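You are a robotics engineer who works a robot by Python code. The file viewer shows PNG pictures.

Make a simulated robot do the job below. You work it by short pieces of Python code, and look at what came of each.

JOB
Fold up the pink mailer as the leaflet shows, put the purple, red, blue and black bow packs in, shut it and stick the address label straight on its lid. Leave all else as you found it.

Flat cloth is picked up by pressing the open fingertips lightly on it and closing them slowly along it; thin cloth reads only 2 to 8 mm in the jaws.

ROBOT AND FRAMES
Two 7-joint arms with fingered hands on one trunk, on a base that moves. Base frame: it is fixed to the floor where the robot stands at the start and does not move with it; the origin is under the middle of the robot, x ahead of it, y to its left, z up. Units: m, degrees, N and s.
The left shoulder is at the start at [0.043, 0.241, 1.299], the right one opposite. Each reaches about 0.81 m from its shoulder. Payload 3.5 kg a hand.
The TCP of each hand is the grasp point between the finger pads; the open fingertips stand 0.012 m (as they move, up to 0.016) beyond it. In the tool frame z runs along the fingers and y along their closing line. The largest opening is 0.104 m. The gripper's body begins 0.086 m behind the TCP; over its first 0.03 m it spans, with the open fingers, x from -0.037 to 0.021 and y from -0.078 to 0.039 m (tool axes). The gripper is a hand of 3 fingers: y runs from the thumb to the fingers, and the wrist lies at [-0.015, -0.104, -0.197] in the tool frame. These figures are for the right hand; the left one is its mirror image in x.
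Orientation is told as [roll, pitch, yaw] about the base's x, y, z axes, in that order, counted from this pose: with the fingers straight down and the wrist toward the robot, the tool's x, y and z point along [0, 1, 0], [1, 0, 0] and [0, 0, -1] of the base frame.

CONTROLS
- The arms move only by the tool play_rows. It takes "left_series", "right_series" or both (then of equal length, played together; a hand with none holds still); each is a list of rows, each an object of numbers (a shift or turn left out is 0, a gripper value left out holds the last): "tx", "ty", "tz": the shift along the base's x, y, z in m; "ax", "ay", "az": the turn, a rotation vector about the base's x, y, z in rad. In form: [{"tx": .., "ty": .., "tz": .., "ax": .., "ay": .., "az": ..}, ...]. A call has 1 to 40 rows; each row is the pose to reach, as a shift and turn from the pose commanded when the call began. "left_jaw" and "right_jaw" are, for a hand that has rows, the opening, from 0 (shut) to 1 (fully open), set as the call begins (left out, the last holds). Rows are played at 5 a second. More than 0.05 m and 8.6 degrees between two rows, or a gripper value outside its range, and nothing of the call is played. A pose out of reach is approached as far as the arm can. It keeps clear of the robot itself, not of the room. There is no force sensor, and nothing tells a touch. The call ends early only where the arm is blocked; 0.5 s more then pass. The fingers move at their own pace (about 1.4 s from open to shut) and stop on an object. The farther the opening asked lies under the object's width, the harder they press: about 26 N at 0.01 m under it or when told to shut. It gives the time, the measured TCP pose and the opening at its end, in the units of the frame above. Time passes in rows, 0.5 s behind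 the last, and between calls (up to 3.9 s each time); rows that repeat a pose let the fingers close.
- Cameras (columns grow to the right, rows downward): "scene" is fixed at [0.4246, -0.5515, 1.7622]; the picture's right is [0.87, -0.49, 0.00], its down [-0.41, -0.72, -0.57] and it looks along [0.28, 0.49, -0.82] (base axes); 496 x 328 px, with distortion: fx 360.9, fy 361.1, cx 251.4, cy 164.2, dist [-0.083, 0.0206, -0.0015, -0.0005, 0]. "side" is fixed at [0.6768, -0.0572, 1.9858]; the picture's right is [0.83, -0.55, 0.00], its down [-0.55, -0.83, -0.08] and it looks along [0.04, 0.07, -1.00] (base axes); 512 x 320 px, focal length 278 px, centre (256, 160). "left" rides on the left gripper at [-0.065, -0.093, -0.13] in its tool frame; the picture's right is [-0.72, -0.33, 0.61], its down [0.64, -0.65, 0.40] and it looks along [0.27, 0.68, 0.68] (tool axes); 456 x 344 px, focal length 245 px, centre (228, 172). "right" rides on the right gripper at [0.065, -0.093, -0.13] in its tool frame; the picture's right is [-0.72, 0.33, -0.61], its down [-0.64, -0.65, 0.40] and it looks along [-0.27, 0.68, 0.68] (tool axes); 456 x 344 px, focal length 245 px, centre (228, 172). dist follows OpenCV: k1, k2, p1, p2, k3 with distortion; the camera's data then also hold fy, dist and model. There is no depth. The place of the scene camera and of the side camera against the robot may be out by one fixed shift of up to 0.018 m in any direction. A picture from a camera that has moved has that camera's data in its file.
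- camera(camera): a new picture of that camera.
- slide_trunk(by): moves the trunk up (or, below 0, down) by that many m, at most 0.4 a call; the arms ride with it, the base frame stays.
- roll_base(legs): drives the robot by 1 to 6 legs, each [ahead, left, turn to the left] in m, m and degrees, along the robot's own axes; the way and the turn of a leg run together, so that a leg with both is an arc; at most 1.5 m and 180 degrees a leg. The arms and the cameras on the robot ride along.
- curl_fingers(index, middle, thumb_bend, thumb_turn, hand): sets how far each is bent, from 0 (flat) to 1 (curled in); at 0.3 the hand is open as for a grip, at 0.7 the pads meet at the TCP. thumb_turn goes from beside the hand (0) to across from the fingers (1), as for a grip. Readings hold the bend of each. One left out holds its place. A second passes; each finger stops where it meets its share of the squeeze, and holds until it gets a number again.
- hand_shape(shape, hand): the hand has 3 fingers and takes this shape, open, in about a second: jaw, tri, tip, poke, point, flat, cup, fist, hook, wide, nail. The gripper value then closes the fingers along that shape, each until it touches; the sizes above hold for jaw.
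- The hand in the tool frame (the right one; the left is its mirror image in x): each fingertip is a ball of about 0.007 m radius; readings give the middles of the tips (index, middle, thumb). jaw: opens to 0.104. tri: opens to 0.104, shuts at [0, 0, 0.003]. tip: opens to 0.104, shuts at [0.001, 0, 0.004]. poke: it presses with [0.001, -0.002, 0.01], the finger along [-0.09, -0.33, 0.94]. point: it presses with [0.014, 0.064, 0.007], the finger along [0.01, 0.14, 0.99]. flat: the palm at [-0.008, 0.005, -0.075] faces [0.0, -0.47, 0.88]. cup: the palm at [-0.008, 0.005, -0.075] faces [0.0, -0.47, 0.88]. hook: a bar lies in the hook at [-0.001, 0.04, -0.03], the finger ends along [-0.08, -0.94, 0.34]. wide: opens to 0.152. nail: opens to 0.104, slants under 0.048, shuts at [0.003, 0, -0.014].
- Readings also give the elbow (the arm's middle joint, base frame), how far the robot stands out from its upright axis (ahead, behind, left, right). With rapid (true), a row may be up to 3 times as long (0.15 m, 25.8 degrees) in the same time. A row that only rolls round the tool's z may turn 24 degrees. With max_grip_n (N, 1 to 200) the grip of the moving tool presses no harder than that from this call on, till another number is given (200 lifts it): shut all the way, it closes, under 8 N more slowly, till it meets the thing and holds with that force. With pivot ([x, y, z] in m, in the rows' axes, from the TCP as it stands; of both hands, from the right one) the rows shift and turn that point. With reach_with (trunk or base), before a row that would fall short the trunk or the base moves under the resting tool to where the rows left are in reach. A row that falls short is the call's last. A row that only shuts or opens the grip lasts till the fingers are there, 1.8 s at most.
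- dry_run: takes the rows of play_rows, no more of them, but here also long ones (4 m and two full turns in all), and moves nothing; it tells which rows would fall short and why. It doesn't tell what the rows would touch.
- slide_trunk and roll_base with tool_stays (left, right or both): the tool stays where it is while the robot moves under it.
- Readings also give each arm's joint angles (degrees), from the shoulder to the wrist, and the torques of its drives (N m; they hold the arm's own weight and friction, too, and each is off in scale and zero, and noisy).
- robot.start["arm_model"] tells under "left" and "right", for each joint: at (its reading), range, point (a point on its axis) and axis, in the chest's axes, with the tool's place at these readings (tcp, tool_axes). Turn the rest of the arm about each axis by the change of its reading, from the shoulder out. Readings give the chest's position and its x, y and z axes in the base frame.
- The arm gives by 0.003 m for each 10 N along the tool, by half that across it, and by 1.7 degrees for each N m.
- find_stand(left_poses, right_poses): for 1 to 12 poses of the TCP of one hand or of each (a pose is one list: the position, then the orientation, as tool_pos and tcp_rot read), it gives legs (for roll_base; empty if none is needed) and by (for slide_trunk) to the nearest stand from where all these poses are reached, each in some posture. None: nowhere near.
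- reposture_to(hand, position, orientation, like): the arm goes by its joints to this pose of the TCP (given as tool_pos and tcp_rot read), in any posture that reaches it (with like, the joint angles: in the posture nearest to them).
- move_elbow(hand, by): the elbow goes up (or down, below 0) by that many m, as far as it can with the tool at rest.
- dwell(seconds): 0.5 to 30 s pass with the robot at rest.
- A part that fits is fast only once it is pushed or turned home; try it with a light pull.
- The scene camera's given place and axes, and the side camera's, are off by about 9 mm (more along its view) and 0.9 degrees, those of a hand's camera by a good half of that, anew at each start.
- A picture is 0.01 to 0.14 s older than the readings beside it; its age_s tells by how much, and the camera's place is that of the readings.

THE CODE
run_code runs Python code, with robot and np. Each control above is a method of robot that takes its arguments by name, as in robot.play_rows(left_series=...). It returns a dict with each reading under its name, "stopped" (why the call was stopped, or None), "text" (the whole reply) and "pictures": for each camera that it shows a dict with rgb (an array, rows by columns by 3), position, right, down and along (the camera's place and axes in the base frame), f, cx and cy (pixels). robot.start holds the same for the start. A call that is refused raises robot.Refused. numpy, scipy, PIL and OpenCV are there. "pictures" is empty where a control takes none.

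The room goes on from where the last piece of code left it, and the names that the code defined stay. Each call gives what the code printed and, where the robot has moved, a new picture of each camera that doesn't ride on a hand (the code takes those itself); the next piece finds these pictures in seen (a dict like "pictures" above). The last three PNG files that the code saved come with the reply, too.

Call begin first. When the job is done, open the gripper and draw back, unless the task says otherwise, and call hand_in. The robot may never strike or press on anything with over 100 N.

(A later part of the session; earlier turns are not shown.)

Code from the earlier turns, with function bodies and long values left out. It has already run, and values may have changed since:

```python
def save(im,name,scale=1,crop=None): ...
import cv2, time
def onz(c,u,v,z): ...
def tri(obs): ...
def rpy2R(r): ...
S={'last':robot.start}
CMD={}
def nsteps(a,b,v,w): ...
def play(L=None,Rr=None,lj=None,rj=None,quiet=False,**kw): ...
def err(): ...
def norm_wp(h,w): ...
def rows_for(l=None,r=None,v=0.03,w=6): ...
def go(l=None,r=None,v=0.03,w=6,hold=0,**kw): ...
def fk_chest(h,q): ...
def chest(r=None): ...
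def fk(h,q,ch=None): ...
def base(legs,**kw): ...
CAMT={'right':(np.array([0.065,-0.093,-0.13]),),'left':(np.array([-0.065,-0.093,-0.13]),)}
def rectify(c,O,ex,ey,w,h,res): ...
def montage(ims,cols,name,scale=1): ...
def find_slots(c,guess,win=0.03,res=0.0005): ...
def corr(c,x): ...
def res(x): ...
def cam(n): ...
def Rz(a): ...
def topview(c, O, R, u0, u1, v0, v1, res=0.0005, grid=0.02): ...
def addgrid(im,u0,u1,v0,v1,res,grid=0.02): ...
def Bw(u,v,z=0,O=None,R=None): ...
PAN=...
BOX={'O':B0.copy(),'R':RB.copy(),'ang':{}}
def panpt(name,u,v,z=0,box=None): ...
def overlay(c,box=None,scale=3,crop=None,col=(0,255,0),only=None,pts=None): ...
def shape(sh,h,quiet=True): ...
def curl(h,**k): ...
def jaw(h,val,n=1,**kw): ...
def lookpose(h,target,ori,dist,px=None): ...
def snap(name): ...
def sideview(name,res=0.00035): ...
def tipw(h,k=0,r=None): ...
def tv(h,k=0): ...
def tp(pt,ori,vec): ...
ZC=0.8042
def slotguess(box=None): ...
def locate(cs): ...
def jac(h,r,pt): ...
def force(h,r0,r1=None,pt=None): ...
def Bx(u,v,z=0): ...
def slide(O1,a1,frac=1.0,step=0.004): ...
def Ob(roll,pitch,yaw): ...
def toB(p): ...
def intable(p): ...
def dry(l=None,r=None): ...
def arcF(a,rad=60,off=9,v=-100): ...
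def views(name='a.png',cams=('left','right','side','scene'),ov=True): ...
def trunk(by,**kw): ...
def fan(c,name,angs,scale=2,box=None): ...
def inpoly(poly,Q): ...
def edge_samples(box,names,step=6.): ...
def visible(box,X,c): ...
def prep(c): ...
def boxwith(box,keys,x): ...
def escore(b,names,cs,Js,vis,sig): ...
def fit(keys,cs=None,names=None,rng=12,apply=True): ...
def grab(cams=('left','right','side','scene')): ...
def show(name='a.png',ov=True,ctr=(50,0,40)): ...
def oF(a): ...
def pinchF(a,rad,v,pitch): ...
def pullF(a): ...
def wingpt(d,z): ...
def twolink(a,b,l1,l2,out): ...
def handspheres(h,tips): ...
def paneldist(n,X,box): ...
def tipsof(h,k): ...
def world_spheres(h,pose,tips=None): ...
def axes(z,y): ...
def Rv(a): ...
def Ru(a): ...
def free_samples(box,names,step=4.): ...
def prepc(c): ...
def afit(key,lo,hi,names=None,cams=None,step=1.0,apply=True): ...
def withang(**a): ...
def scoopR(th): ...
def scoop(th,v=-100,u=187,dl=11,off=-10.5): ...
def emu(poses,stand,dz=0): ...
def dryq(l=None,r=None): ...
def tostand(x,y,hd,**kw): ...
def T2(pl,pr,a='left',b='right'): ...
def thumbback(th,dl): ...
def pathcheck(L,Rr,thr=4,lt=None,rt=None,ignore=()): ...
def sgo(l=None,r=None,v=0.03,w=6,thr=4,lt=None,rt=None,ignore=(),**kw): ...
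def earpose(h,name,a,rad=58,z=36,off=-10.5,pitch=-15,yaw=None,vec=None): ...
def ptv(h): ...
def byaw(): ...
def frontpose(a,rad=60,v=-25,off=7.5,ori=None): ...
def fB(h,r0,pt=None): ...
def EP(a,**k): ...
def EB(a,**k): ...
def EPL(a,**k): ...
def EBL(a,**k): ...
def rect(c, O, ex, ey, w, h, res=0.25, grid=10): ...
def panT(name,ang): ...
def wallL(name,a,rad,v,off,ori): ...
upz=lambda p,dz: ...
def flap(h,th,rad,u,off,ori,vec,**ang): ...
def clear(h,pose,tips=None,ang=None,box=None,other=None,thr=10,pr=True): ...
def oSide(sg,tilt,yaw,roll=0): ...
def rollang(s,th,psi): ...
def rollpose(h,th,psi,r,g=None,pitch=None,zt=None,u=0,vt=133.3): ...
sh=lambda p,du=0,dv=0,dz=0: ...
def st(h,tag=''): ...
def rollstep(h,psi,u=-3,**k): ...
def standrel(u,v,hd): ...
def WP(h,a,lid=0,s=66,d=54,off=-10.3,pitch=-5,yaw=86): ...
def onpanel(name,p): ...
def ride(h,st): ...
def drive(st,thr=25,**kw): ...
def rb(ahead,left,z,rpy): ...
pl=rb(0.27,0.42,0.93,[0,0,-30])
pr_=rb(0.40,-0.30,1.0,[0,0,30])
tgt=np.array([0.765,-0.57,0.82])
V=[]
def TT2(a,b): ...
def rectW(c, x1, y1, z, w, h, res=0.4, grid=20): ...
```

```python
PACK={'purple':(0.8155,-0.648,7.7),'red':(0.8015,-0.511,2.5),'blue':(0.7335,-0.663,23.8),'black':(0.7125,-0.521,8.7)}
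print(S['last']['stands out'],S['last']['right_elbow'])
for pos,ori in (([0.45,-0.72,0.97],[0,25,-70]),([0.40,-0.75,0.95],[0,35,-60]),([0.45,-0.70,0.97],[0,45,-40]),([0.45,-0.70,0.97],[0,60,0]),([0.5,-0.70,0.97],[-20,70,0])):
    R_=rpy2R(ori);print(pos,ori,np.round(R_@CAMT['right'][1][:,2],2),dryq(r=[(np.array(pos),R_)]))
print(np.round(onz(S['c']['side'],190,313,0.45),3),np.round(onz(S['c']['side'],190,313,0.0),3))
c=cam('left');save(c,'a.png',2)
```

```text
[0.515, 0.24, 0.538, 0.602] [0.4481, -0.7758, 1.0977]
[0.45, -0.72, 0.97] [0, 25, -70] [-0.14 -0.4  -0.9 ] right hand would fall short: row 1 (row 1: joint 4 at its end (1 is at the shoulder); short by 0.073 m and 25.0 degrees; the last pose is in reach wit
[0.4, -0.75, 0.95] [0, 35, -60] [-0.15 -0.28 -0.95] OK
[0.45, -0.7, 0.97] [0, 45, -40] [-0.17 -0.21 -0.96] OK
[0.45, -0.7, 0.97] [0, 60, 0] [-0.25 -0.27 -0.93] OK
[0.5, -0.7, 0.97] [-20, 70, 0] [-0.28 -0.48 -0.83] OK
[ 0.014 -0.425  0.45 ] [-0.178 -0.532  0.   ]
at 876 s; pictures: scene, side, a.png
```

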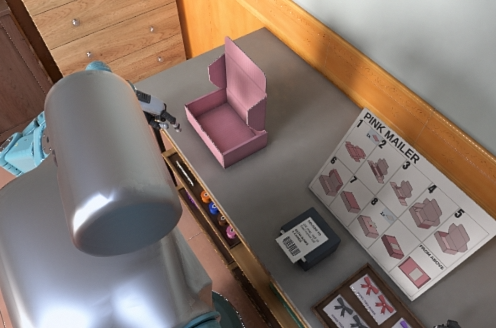

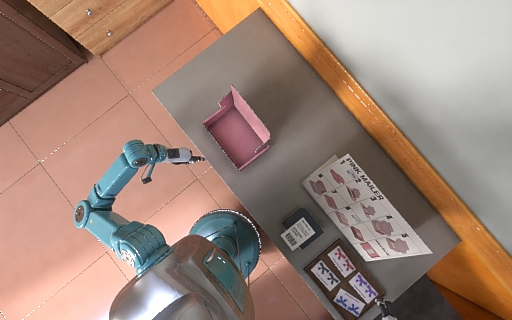

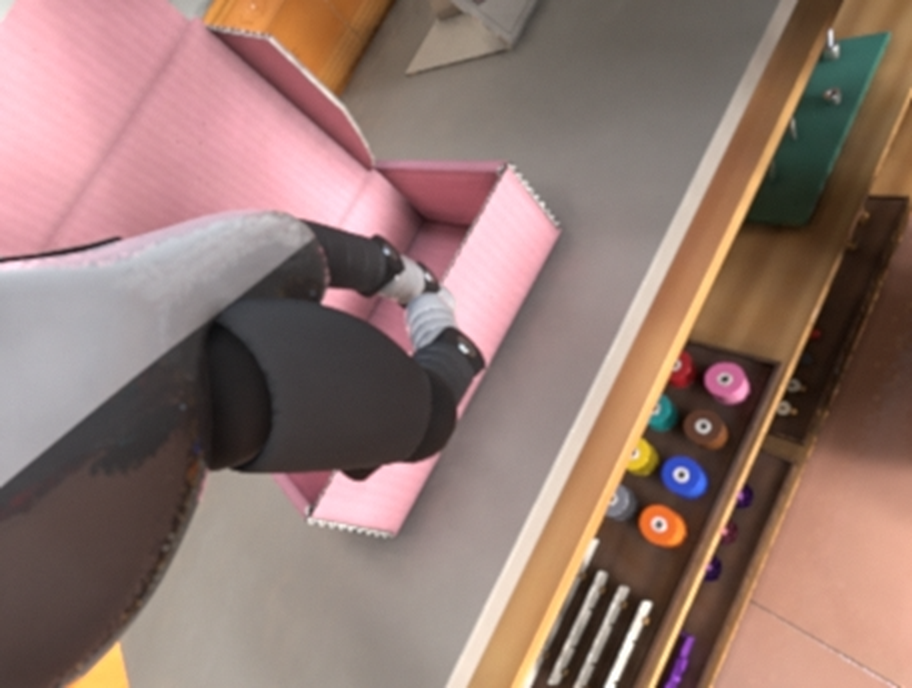

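```python
def camat(h,pose):
    t,Rc=CAMT[h];R_=pose[1]@Rc;return dict(position=pose[0]+pose[1]@t,right=R_[:,0],down=R_[:,1],along=R_[:,2],f=244.6,cx=228,cy=172)
Rb=Rz(np.radians(-17));c=camat('left',(np.array([0.6954,0.2337,ZC])+Rb@np.array([0,40,20])/1000,Rb@rpy2R([5,0,-90])))
for px in ((597,57),(690,45),(500,75),(545,15)): print(px,np.round(onz(c,px[0]/2,px[1]/2,0.0),3))
c=camat('left',(np.array([0.6857,0.3052,0.9435]),rpy2R([5,0,-81])))
c=camat('left',(np.array([0.7033,0.3317,0.9651]),rpy2R([0.1,0.3,-86.7])))
for px in ((762,25),(870,38),(668,70),(583,45)): print(px,np.round(onz(c,px[0]/2,px[1]/2,0.0),3))
```

```text
(597, 57) [-0.129 -0.881 -0.   ]
(690, 45) [-0.158 -0.576  0.   ]
(500, 75) [-0.061 -1.328  0.   ]
(545, 15) [-0.303 -1.278 -0.   ]
(762, 25) [-0.114 -0.858  0.   ]
(870, 38) [-0.169 -0.567  0.   ]
(668, 70) [ 0.102 -0.988  0.   ]
(583, 45) [ 0.168 -1.446  0.   ]
at 876 s; pictures: none, as the robot has not moved
```

```python
ZF=0.8045
stA=(0.19,-0.29,5.8);stB=(0.20,0.27,4.3)
def gp(n,dz=0): x,y,a=PACK[n];return (np.array([x,y,ZF+0.012+dz]),rpy2R([0,0,a]))
for n in PACK: print(n,dryq(r=emu([gp(n,0.12),gp(n),gp(n,0.14)],stA)))
carry=(np.array([0.645,-0.45,0.965]),rpy2R([0,0,5.8]));print(dryq(r=emu([carry],stA)))
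pl_=[(Bx(-20,0,150),Ob(0,0,0)),(Bx(0,0,100),Ob(0,0,0)),(Bx(0,0,12),Ob(0,0,0))];print(dryq(r=emu(pl_,stB)))
for p in pl_: clear('right',p,tips=0.7,thr=30)
sgo(r=[(np.array([0.78,-0.62,0.97]),rpy2R([0,0,10]))],v=0.03,thr=15)
drive(stA)
jaw('right',0.70,n=2)
sgo(r=[gp('purple',0.06)],v=0.025,thr=15)
c=cam('right');V=[c];montage([cv2.resize(c['rgb'],None,fx=2,fy=2,interpolation=cv2.INTER_CUBIC),rectW(c,0.90,-0.56,ZF+0.001,180,170,res=0.25,grid=10)],2,'a.png')
```

```text
purple OK
red OK
blue OK
black OK
OK
OK
   r 
   r mid1/lid:13.8 mid2/lid:14.8 idx1/lid:22.0 idx2/lid:23.0 idxT/lid:25.9 midT/lid:25.9
   r midT/base:0.8 thbT/base:1.2 idxT/base:1.5 midT/TABLE:3.8 thbT/TABLE:4.2 idxT/TABLE:4.5 idx2/base:11.5
t=878.8 stopped=None
 left: [0.4172 0.1508 0.9323] [0.0, -0.2, -24.2] gap 0.0961 q [-36.7, 38.7, 55.3, 133.2, 81.9, -79.6, -30.5]
 right: [ 0.6781 -0.6449  0.9686] [-0.1, -0.1, 9.7] gap 0.0851 q [7.3, 67.1, 6.1, 120.9, 58.4, -72.5, 23.3]
[0.1905, -0.2947, 5.8] [0.2349, -0.2892, 1.2122]
right jaw 0.7 [0.42, 0.42, 0.41, 0.99] [[0.006, 0.0433, 0.0044], [-0.0106, 0.0434, 0.0039], [0.0004, -0.0438, 0.0024]] 0.0741 None
at 882 s; pictures: scene, side, a.png
```

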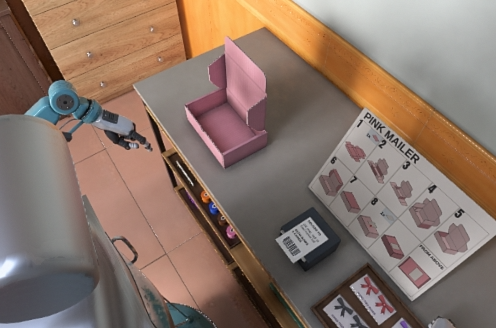

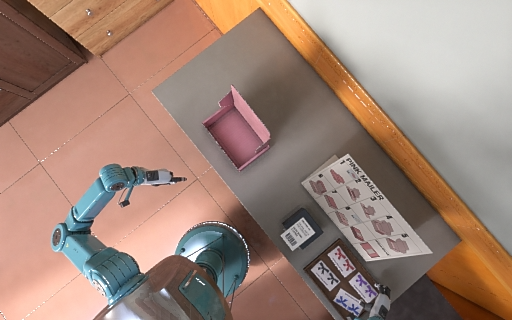

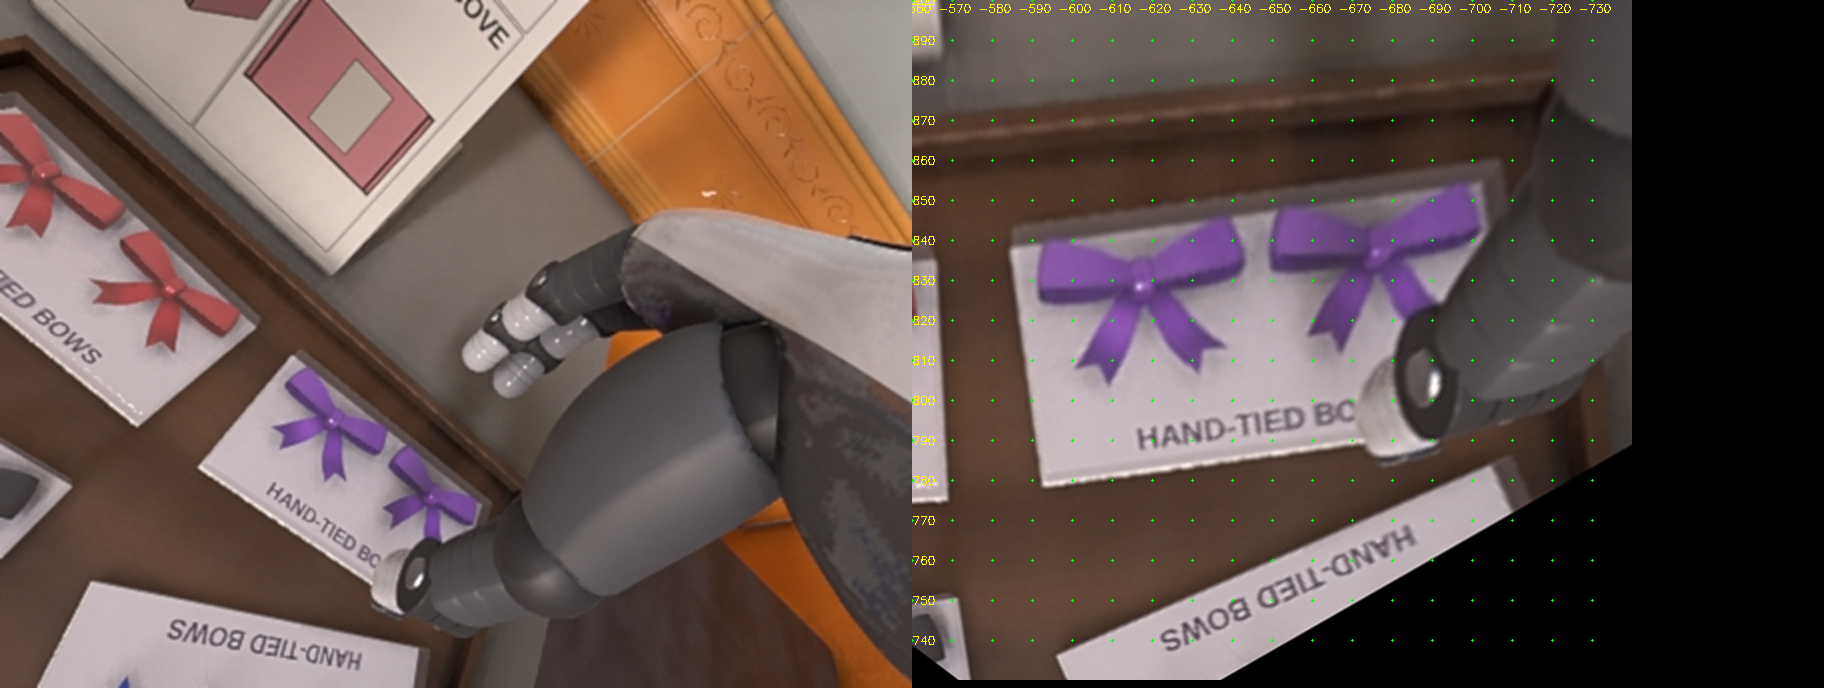

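```python
PACK['purple']=(0.8165,-0.648,7.8)
def descend(h,pose,z0,z1,step=0.0015,fmax=3.0):
    go(**{h[0]:[(np.r_[pose[0][:2],z0+0.004],pose[1]),(np.r_[pose[0][:2],z0],pose[1])]},v=0.01,quiet=True,hold=1)
    r0=S['last'];z=z0;print('start',r0[h+'_tool_pos'])
    while z>z1:
        z-=step;go(**{h[0]:[(np.r_[pose[0][:2],z],pose[1])]},quiet=True)
        f=force(h,r0,pt=np.array(r0[h+'_tool_pos']));print(round(z,4),S['last'][h+'_tool_pos'],f)
        if f[2]>fmax: break
    return z
z=descend('right',gp('purple'),0.821,0.808)
c=cam('right');save(c,'a.png',2)
```

```text
start [0.8152, -0.6472, 0.8219]
0.8195 [0.8149, -0.6472, 0.8214] [-1.5 -0.1  1.4]
0.818 [0.8156, -0.6475, 0.8214] [-2.   0.1  3.8]
at 885 s; pictures: scene, side, a.png
```

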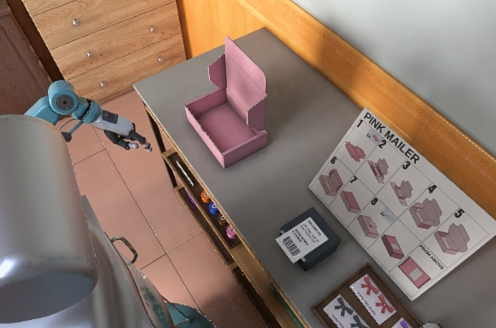

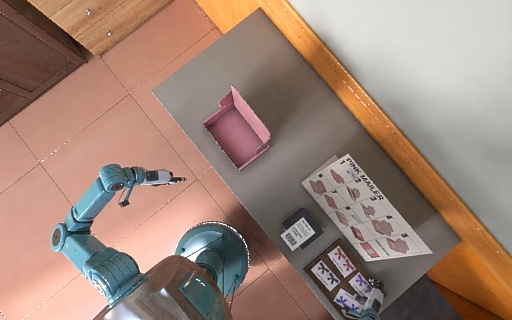

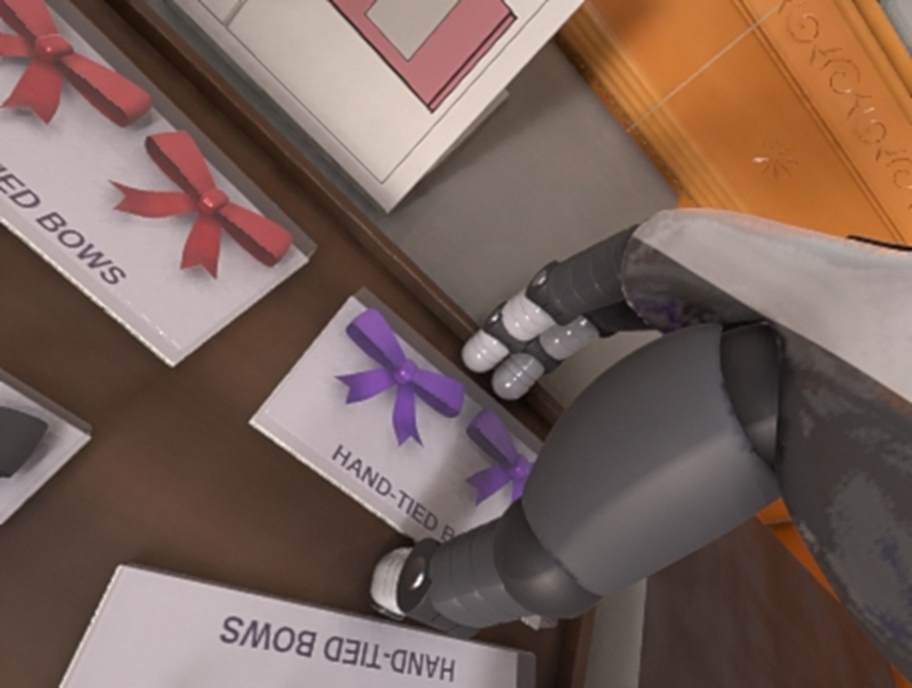

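```python
p=gp('purple');p=(p[0]+[-0.001,0,0],p[1])
go(r=[(np.r_[p[0][:2],0.826],p[1])],v=0.004,quiet=True);jaw('right',0.63,n=3)
z=descend('right',p,0.821,0.808)
c=cam('right');save(c,'a.png',2)
```

```text
right jaw 0.63 [0.45, 0.45, 0.43, 0.99] [[0.0061, 0.039, 0.0037], [-0.0111, 0.0398, 0.0046], [-0.0002, -0.0405, 0.0041]] 0.068 None
start [0.8149, -0.6478, 0.8215]
0.8195 [0.8152, -0.6477, 0.821] [0.3 0.1 1. ]
0.818 [0.8152, -0.6477, 0.821] [0.2 0.2 3.9]
at 889 s; pictures: scene, side, a.png
```

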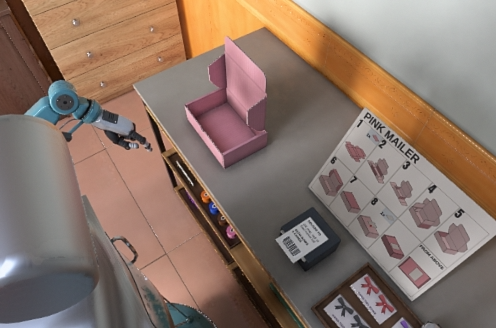

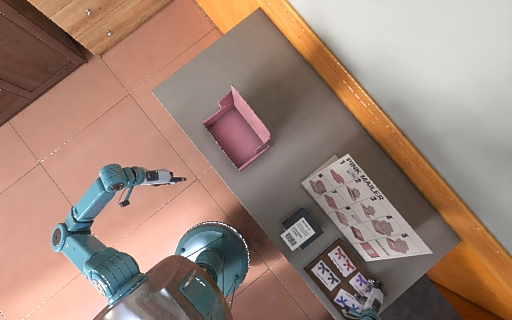

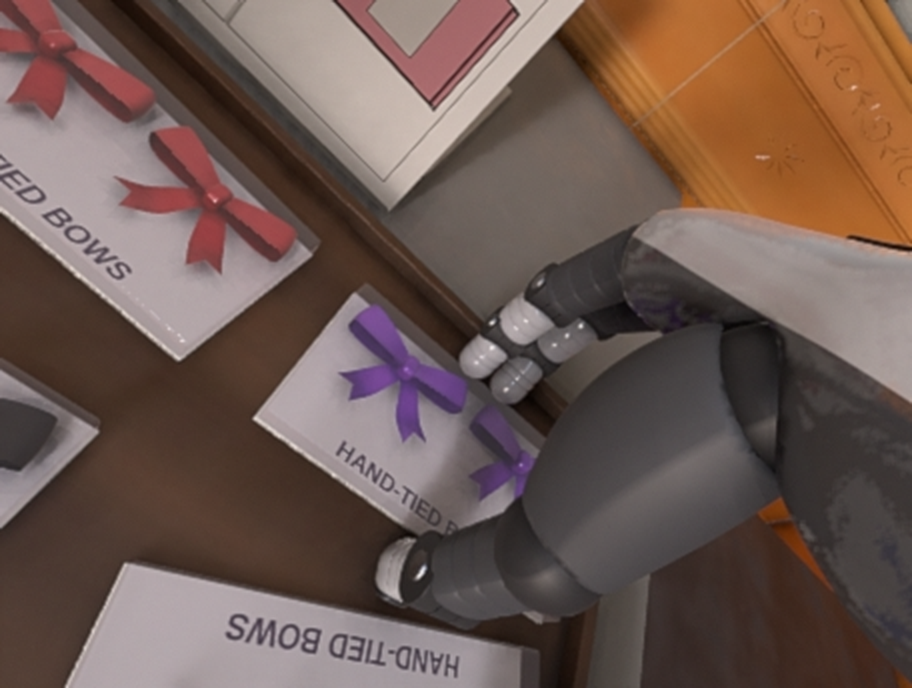

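```python
for nm,a,b in (('pur nl',(199,467),(255,417)),('red nr',(138,426),(181,359)),('blue fl',(91,582),(126,563)),('blk fr',(71,487),(99,427))):
    print(nm,tri([(V[0],a[0]/2,a[1]/2),(c,b[0]/2,b[1]/2)]))
for zz in (0.805,0.808,0.811,0.814): print(zz,np.round(onz(c,255/2,417/2,zz),4),np.round(onz(V[0],199/2,467/2,zz),4))
montage([rectW(c,0.88,-0.57,0.811,130,130,res=0.2,grid=10),rectW(V[0],0.88,-0.57,0.811,130,130,res=0.2,grid=10)],2,'a.png')
print([np.round(tipw('right',k),4) for k in range(3)])
```

```text
pur nl (array([ 0.7749, -0.5928,  0.8176]), [0.0, 0.0])
red nr (array([ 0.7705, -0.571 ,  0.8221]), [0.0003, 0.0003])
blue fl (array([ 0.7329, -0.5956,  0.8362]), [0.0003, 0.0003])
blk fr (array([ 0.7456, -0.5745,  0.8338]), [0.0004, 0.0004])
0.805 [ 0.7808 -0.5929  0.805 ] [ 0.779  -0.5928  0.805 ]
0.808 [ 0.7794 -0.5929  0.808 ] [ 0.778  -0.5928  0.808 ]
0.811 [ 0.778  -0.5928  0.811 ] [ 0.7771 -0.5928  0.811 ]
0.814 [ 0.7766 -0.5928  0.814 ] [ 0.7761 -0.5927  0.814 ]
[array([ 0.853 , -0.6363,  0.8172]), array([ 0.8561, -0.6532,  0.8163]), array([ 0.7751, -0.6535,  0.817 ])]
at 889 s; pictures: a.png
```

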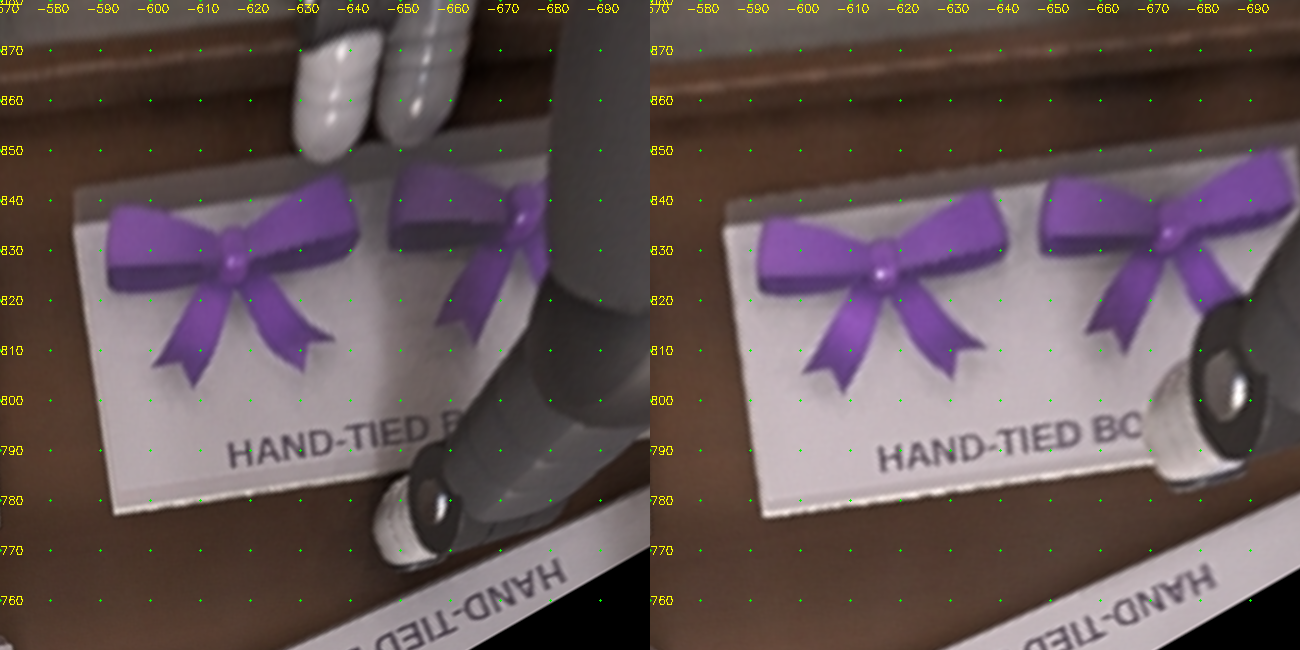

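```python
ZF=0.8095
p=(np.array([0.8143,-0.648,0.8208]),rpy2R([0,0,7.8]))
go(r=[p],quiet=True)
go(r=[p],rj=0.0,max_grip_n=12,quiet=True,hold=5);r=S['last'];print(r['right_finger_gap'],r['right_fingertips'],r['right_tool_pos'])
go(r=[(p[0]+[0,0,0.012],p[1])],v=0.004,quiet=True)
go(r=[(p[0]+[0,0,0.05],p[1])],v=0.012,quiet=True);r=S['last'];print(r['right_finger_gap'],r['right_fingertips'])
c=cam('right');save(c,'a.png',2)
```

```text
0.0506 [[0.0061, 0.0303, 0.0038], [-0.0111, 0.0308, 0.004], [-0.0003, -0.0371, 0.0031]] [0.8135, -0.6485, 0.822]
0.0506 [[0.0061, 0.0303, 0.0038], [-0.0111, 0.0308, 0.004], [-0.0003, -0.0371, 0.0031]]
at 893 s; pictures: scene, side, a.png
```

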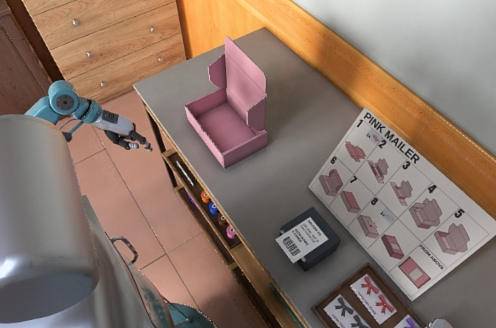

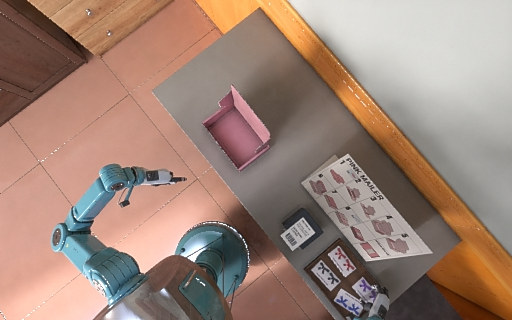

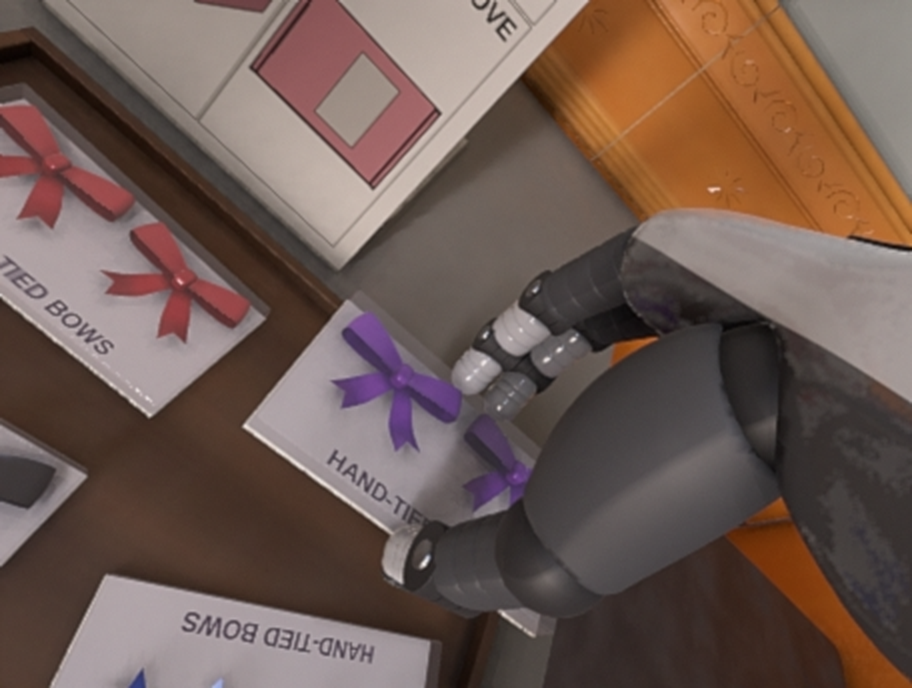

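```python
def carry_to_box():
    sgo(r=[(CMD['right'][0]*[1,1,0]+[-0.03,0,0.95],None),rb(0.44,-0.22,0.965,[0,0,0])],v=0.02,thr=15)
    drive(stB,thr=15)
    r=S['last'];print(r['right_finger_gap'],r['right_fingertips'])
stB=(0.20,0.30,4.3)
carry_to_box()
sgo(r=[(Bx(-15,0,140),Ob(0,0,0))],v=0.015,thr=8)
grab();fit(['yaw','u','v'],names=['base','sideR','sideL','front','lid','tuck','wingR','wingL'],rng=3,apply=False);show(ctr=(50,0,100))
```

```text
t=901.5 stopped=None
 left: [0.4367 0.7367 0.9316] [-0.1, -0.2, -25.8] gap 0.0961 q [-36.7, 38.7, 55.3, 133.2, 81.9, -79.6, -30.5]
 right: [0.6557 0.109  0.9662] [0.1, 0.1, 4.2] gap 0.0499 q [35.5, 41.8, -28.0, 135.2, 31.7, -102.4, 47.6]
[0.2022, 0.2996, 4.3] [0.2448, 0.3011, 1.2119]
0.0499 [[0.0061, 0.0303, 0.0038], [-0.0111, 0.0308, 0.004], [-0.0003, -0.0371, 0.0031]]
fit [0.7232 0.1611 0.8042] 4.8 {'front': 87.0, 'back': 91.0, 'feR': 93.0, 'beR': 92.0, 'feL': 90.0, 'beL': 90.0, 'sideL': 90.0, 'stripL': 90.0, 'inL': 90.0, 'sideR': 90.0, 'stripR': 90.0, 'inR': 90.0, 'wingR': 89.0, 'lid': -1.0, 'wingL': 91.0}
at 903 s; pictures: scene, side, a.png
```

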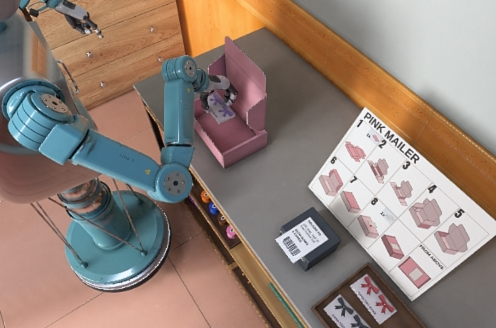

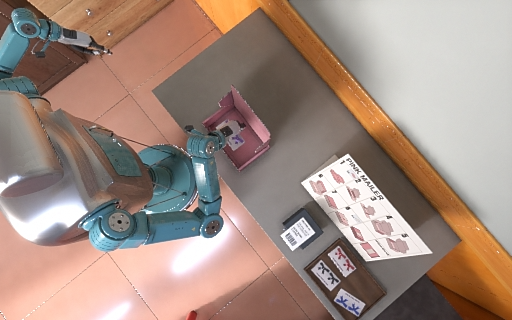

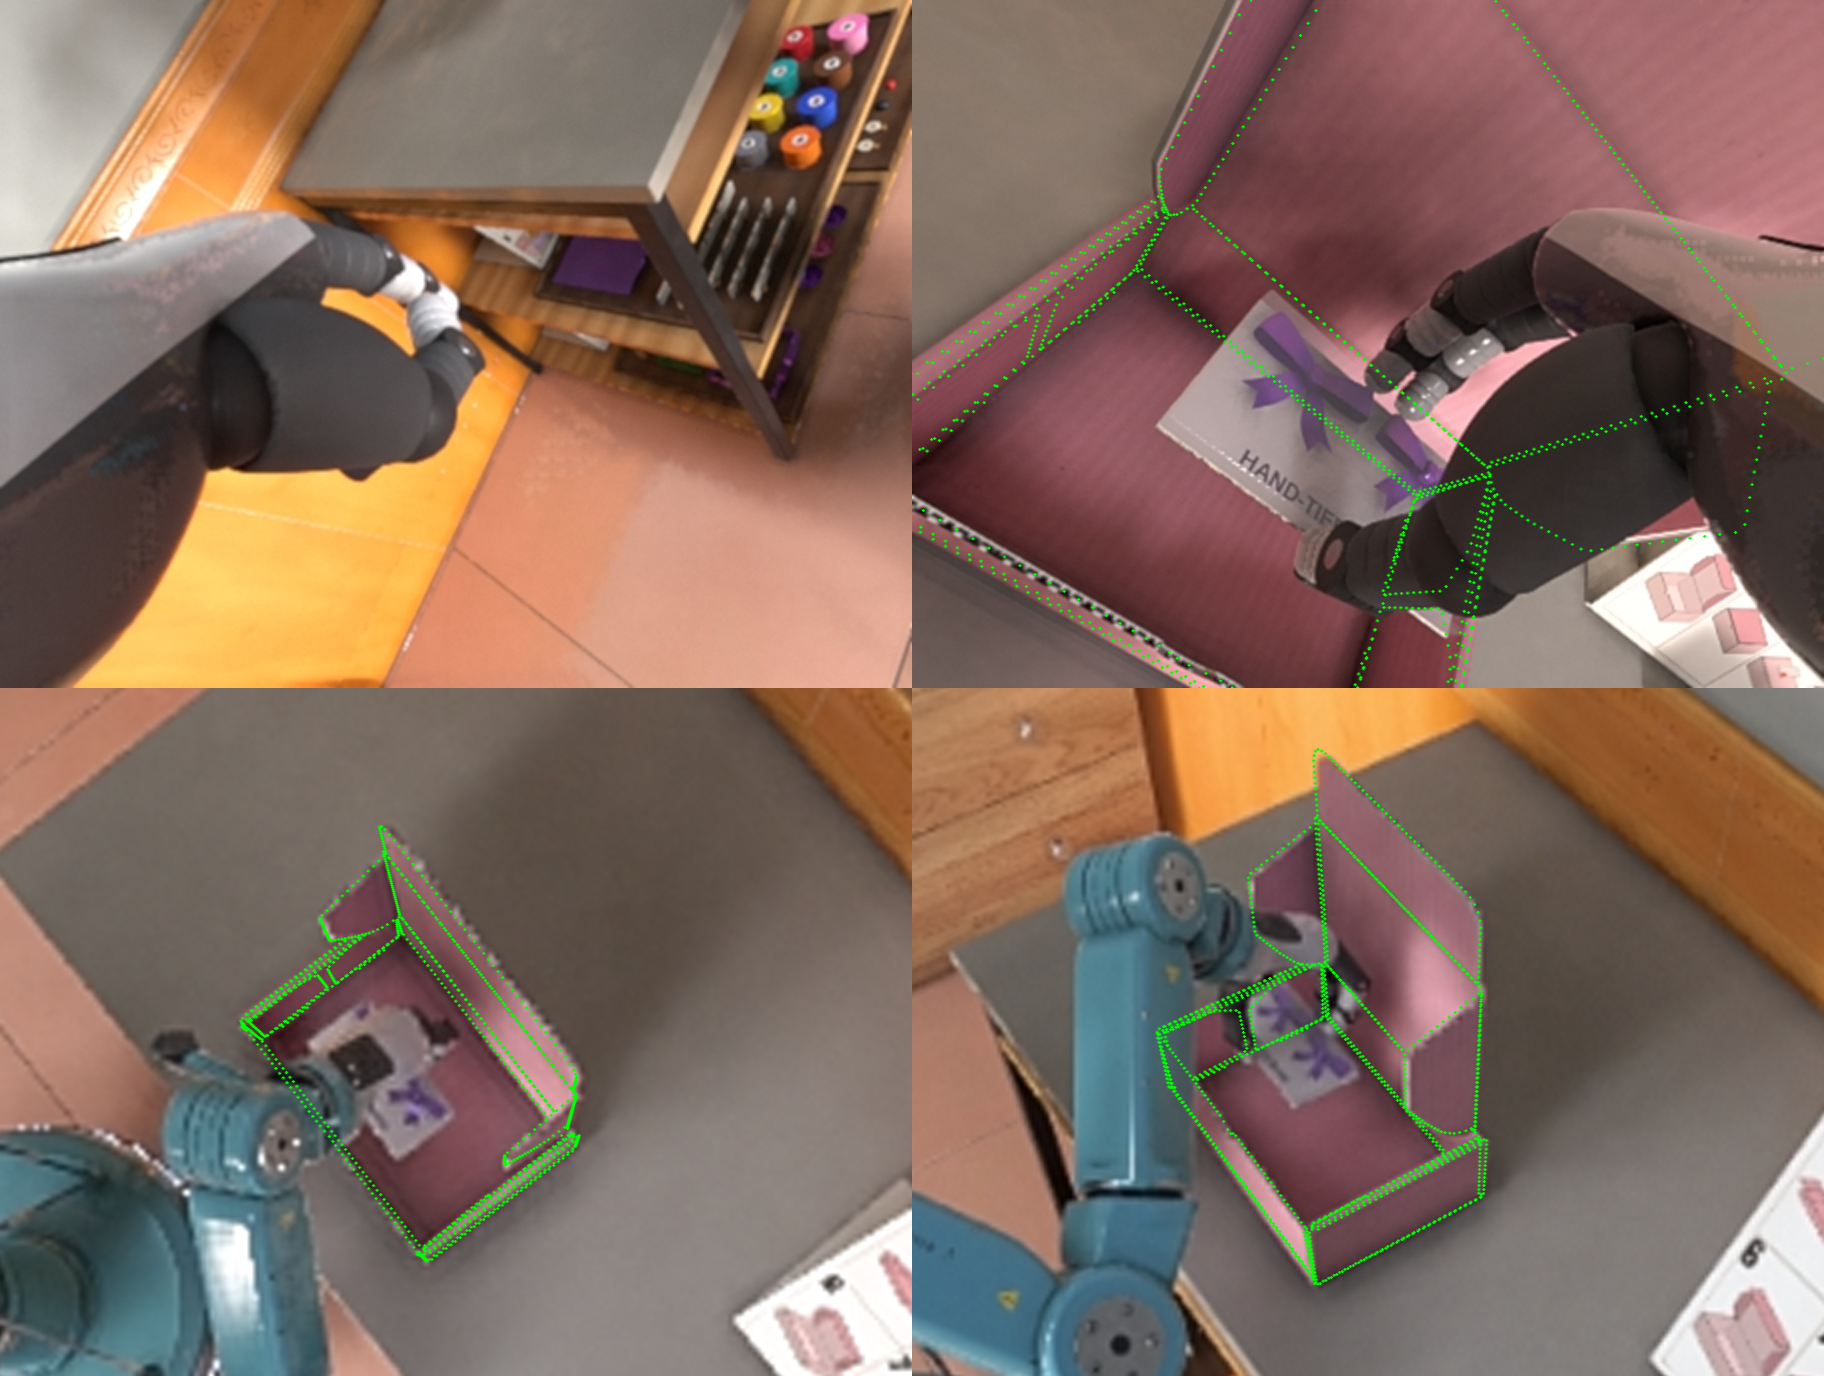

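```python
print(PAN)
cs=grab(); show()
```

```text
{'base': (None, None, None, [(-79, -124), (79, -124), (79, 124), (-79, 124)]), 'front': ('base', (-79, 0), (0, 1), [(-79, -120), (-79, 120), (-152, 120), (-152, 10), (-142, 0), (-152, -10), (-152, -120)]), 'back': ('base', (79, 0), (0, -1), [(79, -120), (79, 120), (152, 120), (152, -120)]), 'lid': ('back', (152, 0), (0, -1), [(152, -112), (152, 112), (307, 112), (307, -112)]), 'tuck': ('lid', (307, 0), (0, -1), [(307, -108), (307, 108), (362, 108), (373, 103), (377, 92), (377, -92), (373, -103), (362, -108)]), 'feL': ('front', (0, 120), (1, 0), [(-82, 120), (-82, 195), (-133, 195), (-147, 171), (-150, 120)]), 'beL': ('back', (0, 120), (1, 0), [(82, 120), (82, 195), (135, 195), (147, 171), (150, 120)]), 'sideL': ('base', (0, 124), (1, 0), [(-80.5, 124), (80.5, 124), (80.5, 197), (-80.5, 197)]), 'stripL': ('sideL', (0, 197), (1, 0), [(-76, 197), (76, 197), (76, 204), (-76, 204)]), 'inL': ('stripL', (0, 204), (1, 0), [(-76, 204), (76, 204), (73, 275), (-73, 275)]), 'wingL': ('lid', (0, 112), (1, 0), [(154, 112), (302, 112), (280, 177), (220, 177), (190, 158), (170, 143), (160, 130)]), 'feR': ('front', (0, -120), (-1, 0), [(-82, -120), (-82, -195), (-133, -195), (-147, -171), (-150, -120)]), 'beR': ('back', (0, -120), (-1, 0), [(82, -120), (82, -195), (135, -195), (147, -171), (150, -120)]), 'sideR': ('base', (0, -124), (-1, 0), [(-80.5, -124), (80.5, -124), (80.5, -197), (-80.5, -197)]), 'stripR': ('sideR', (0, -197), (-1, 0), [(-76, -197), (76, -197), (76, -204), (-76, -204)]), 'inR': ('stripR', (0, -204), (-1, 0), [(-76, -204), (76, -204), (73, -275), (-73, -275)]), 'wingR': ('lid', (0, -112), (-1, 0), [(154, -112), (302, -112), (280, -177), (220, -177), (190, -158), (170, -143), (160, -130)])}
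at 903 s; pictures: a.png
```

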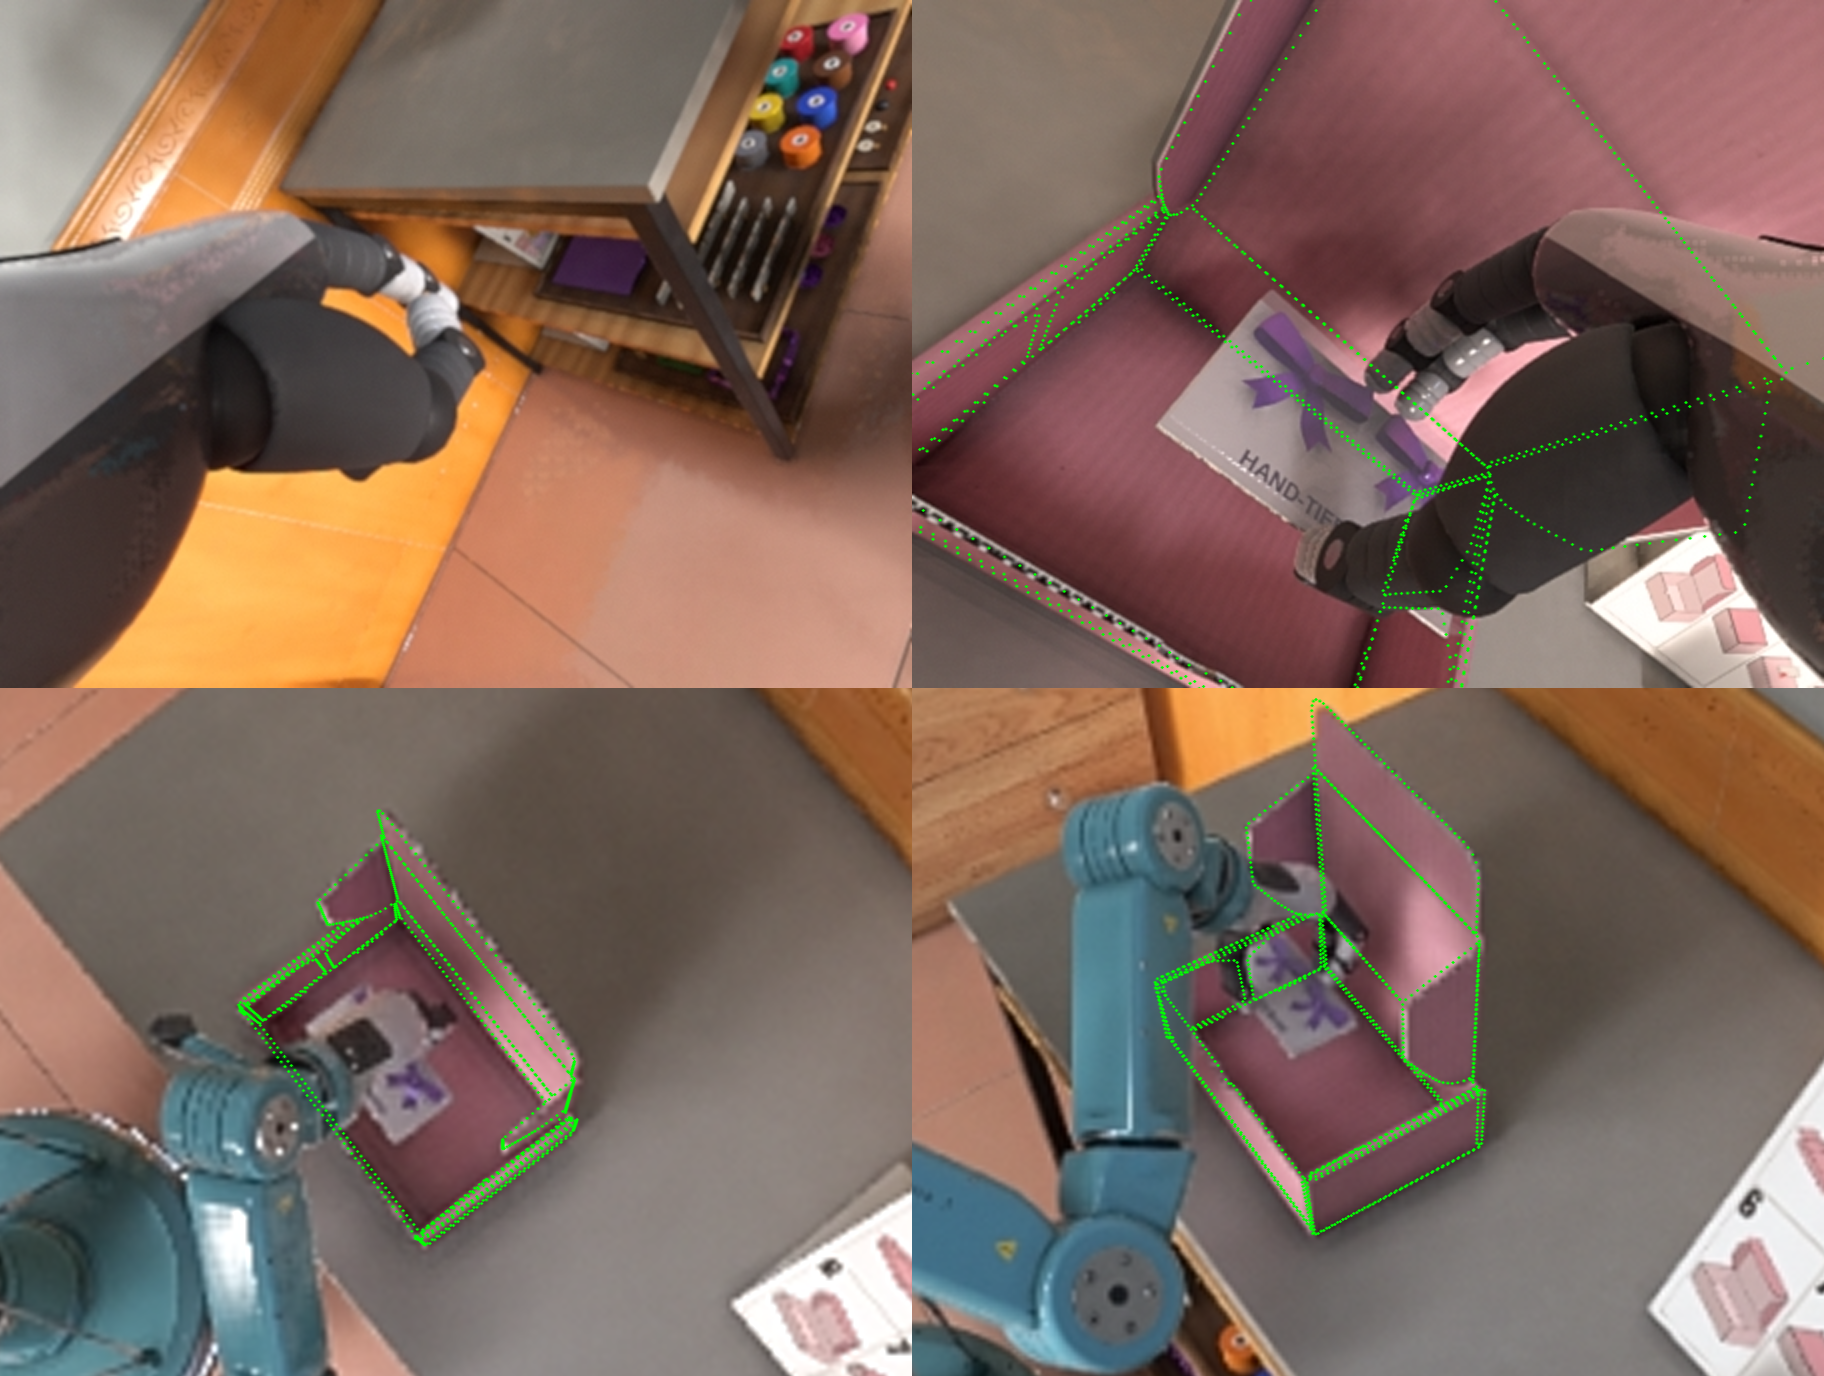

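```python
print(S['last']['right_finger_gap'],S['last']['right_fingertips'])
for z in (100,60,30,12):
    clear('right',(Bx(3,0,z),Ob(0,0,0)),thr=25)
sgo(r=[(Bx(0,0,90),Ob(0,0,0)),(Bx(3,0,20),Ob(0,0,0))],v=0.015,thr=5,hold=1)
grab(); show()
```

```text
0.0499 [[0.0061, 0.0303, 0.0038], [-0.0111, 0.0308, 0.004], [-0.0003, -0.0371, 0.0031]]
   r mid1/lid:16.3 mid2/lid:17.3
   r mid1/lid:16.3 mid2/lid:17.3 mid2/back:24.5
   r mid1/back:16.4 mid1/lid:17.4 mid2/back:17.4 mid2/lid:18.4 thbT/base:18.4 midT/base:18.8 idxT/base:19.0
   r thbT/base:0.4 midT/base:0.8 idxT/base:1.0 thbT/TABLE:3.4 midT/TABLE:3.8 idxT/TABLE:4.0 idx2/base:10.7
at 905 s; pictures: scene, side, a.png
```

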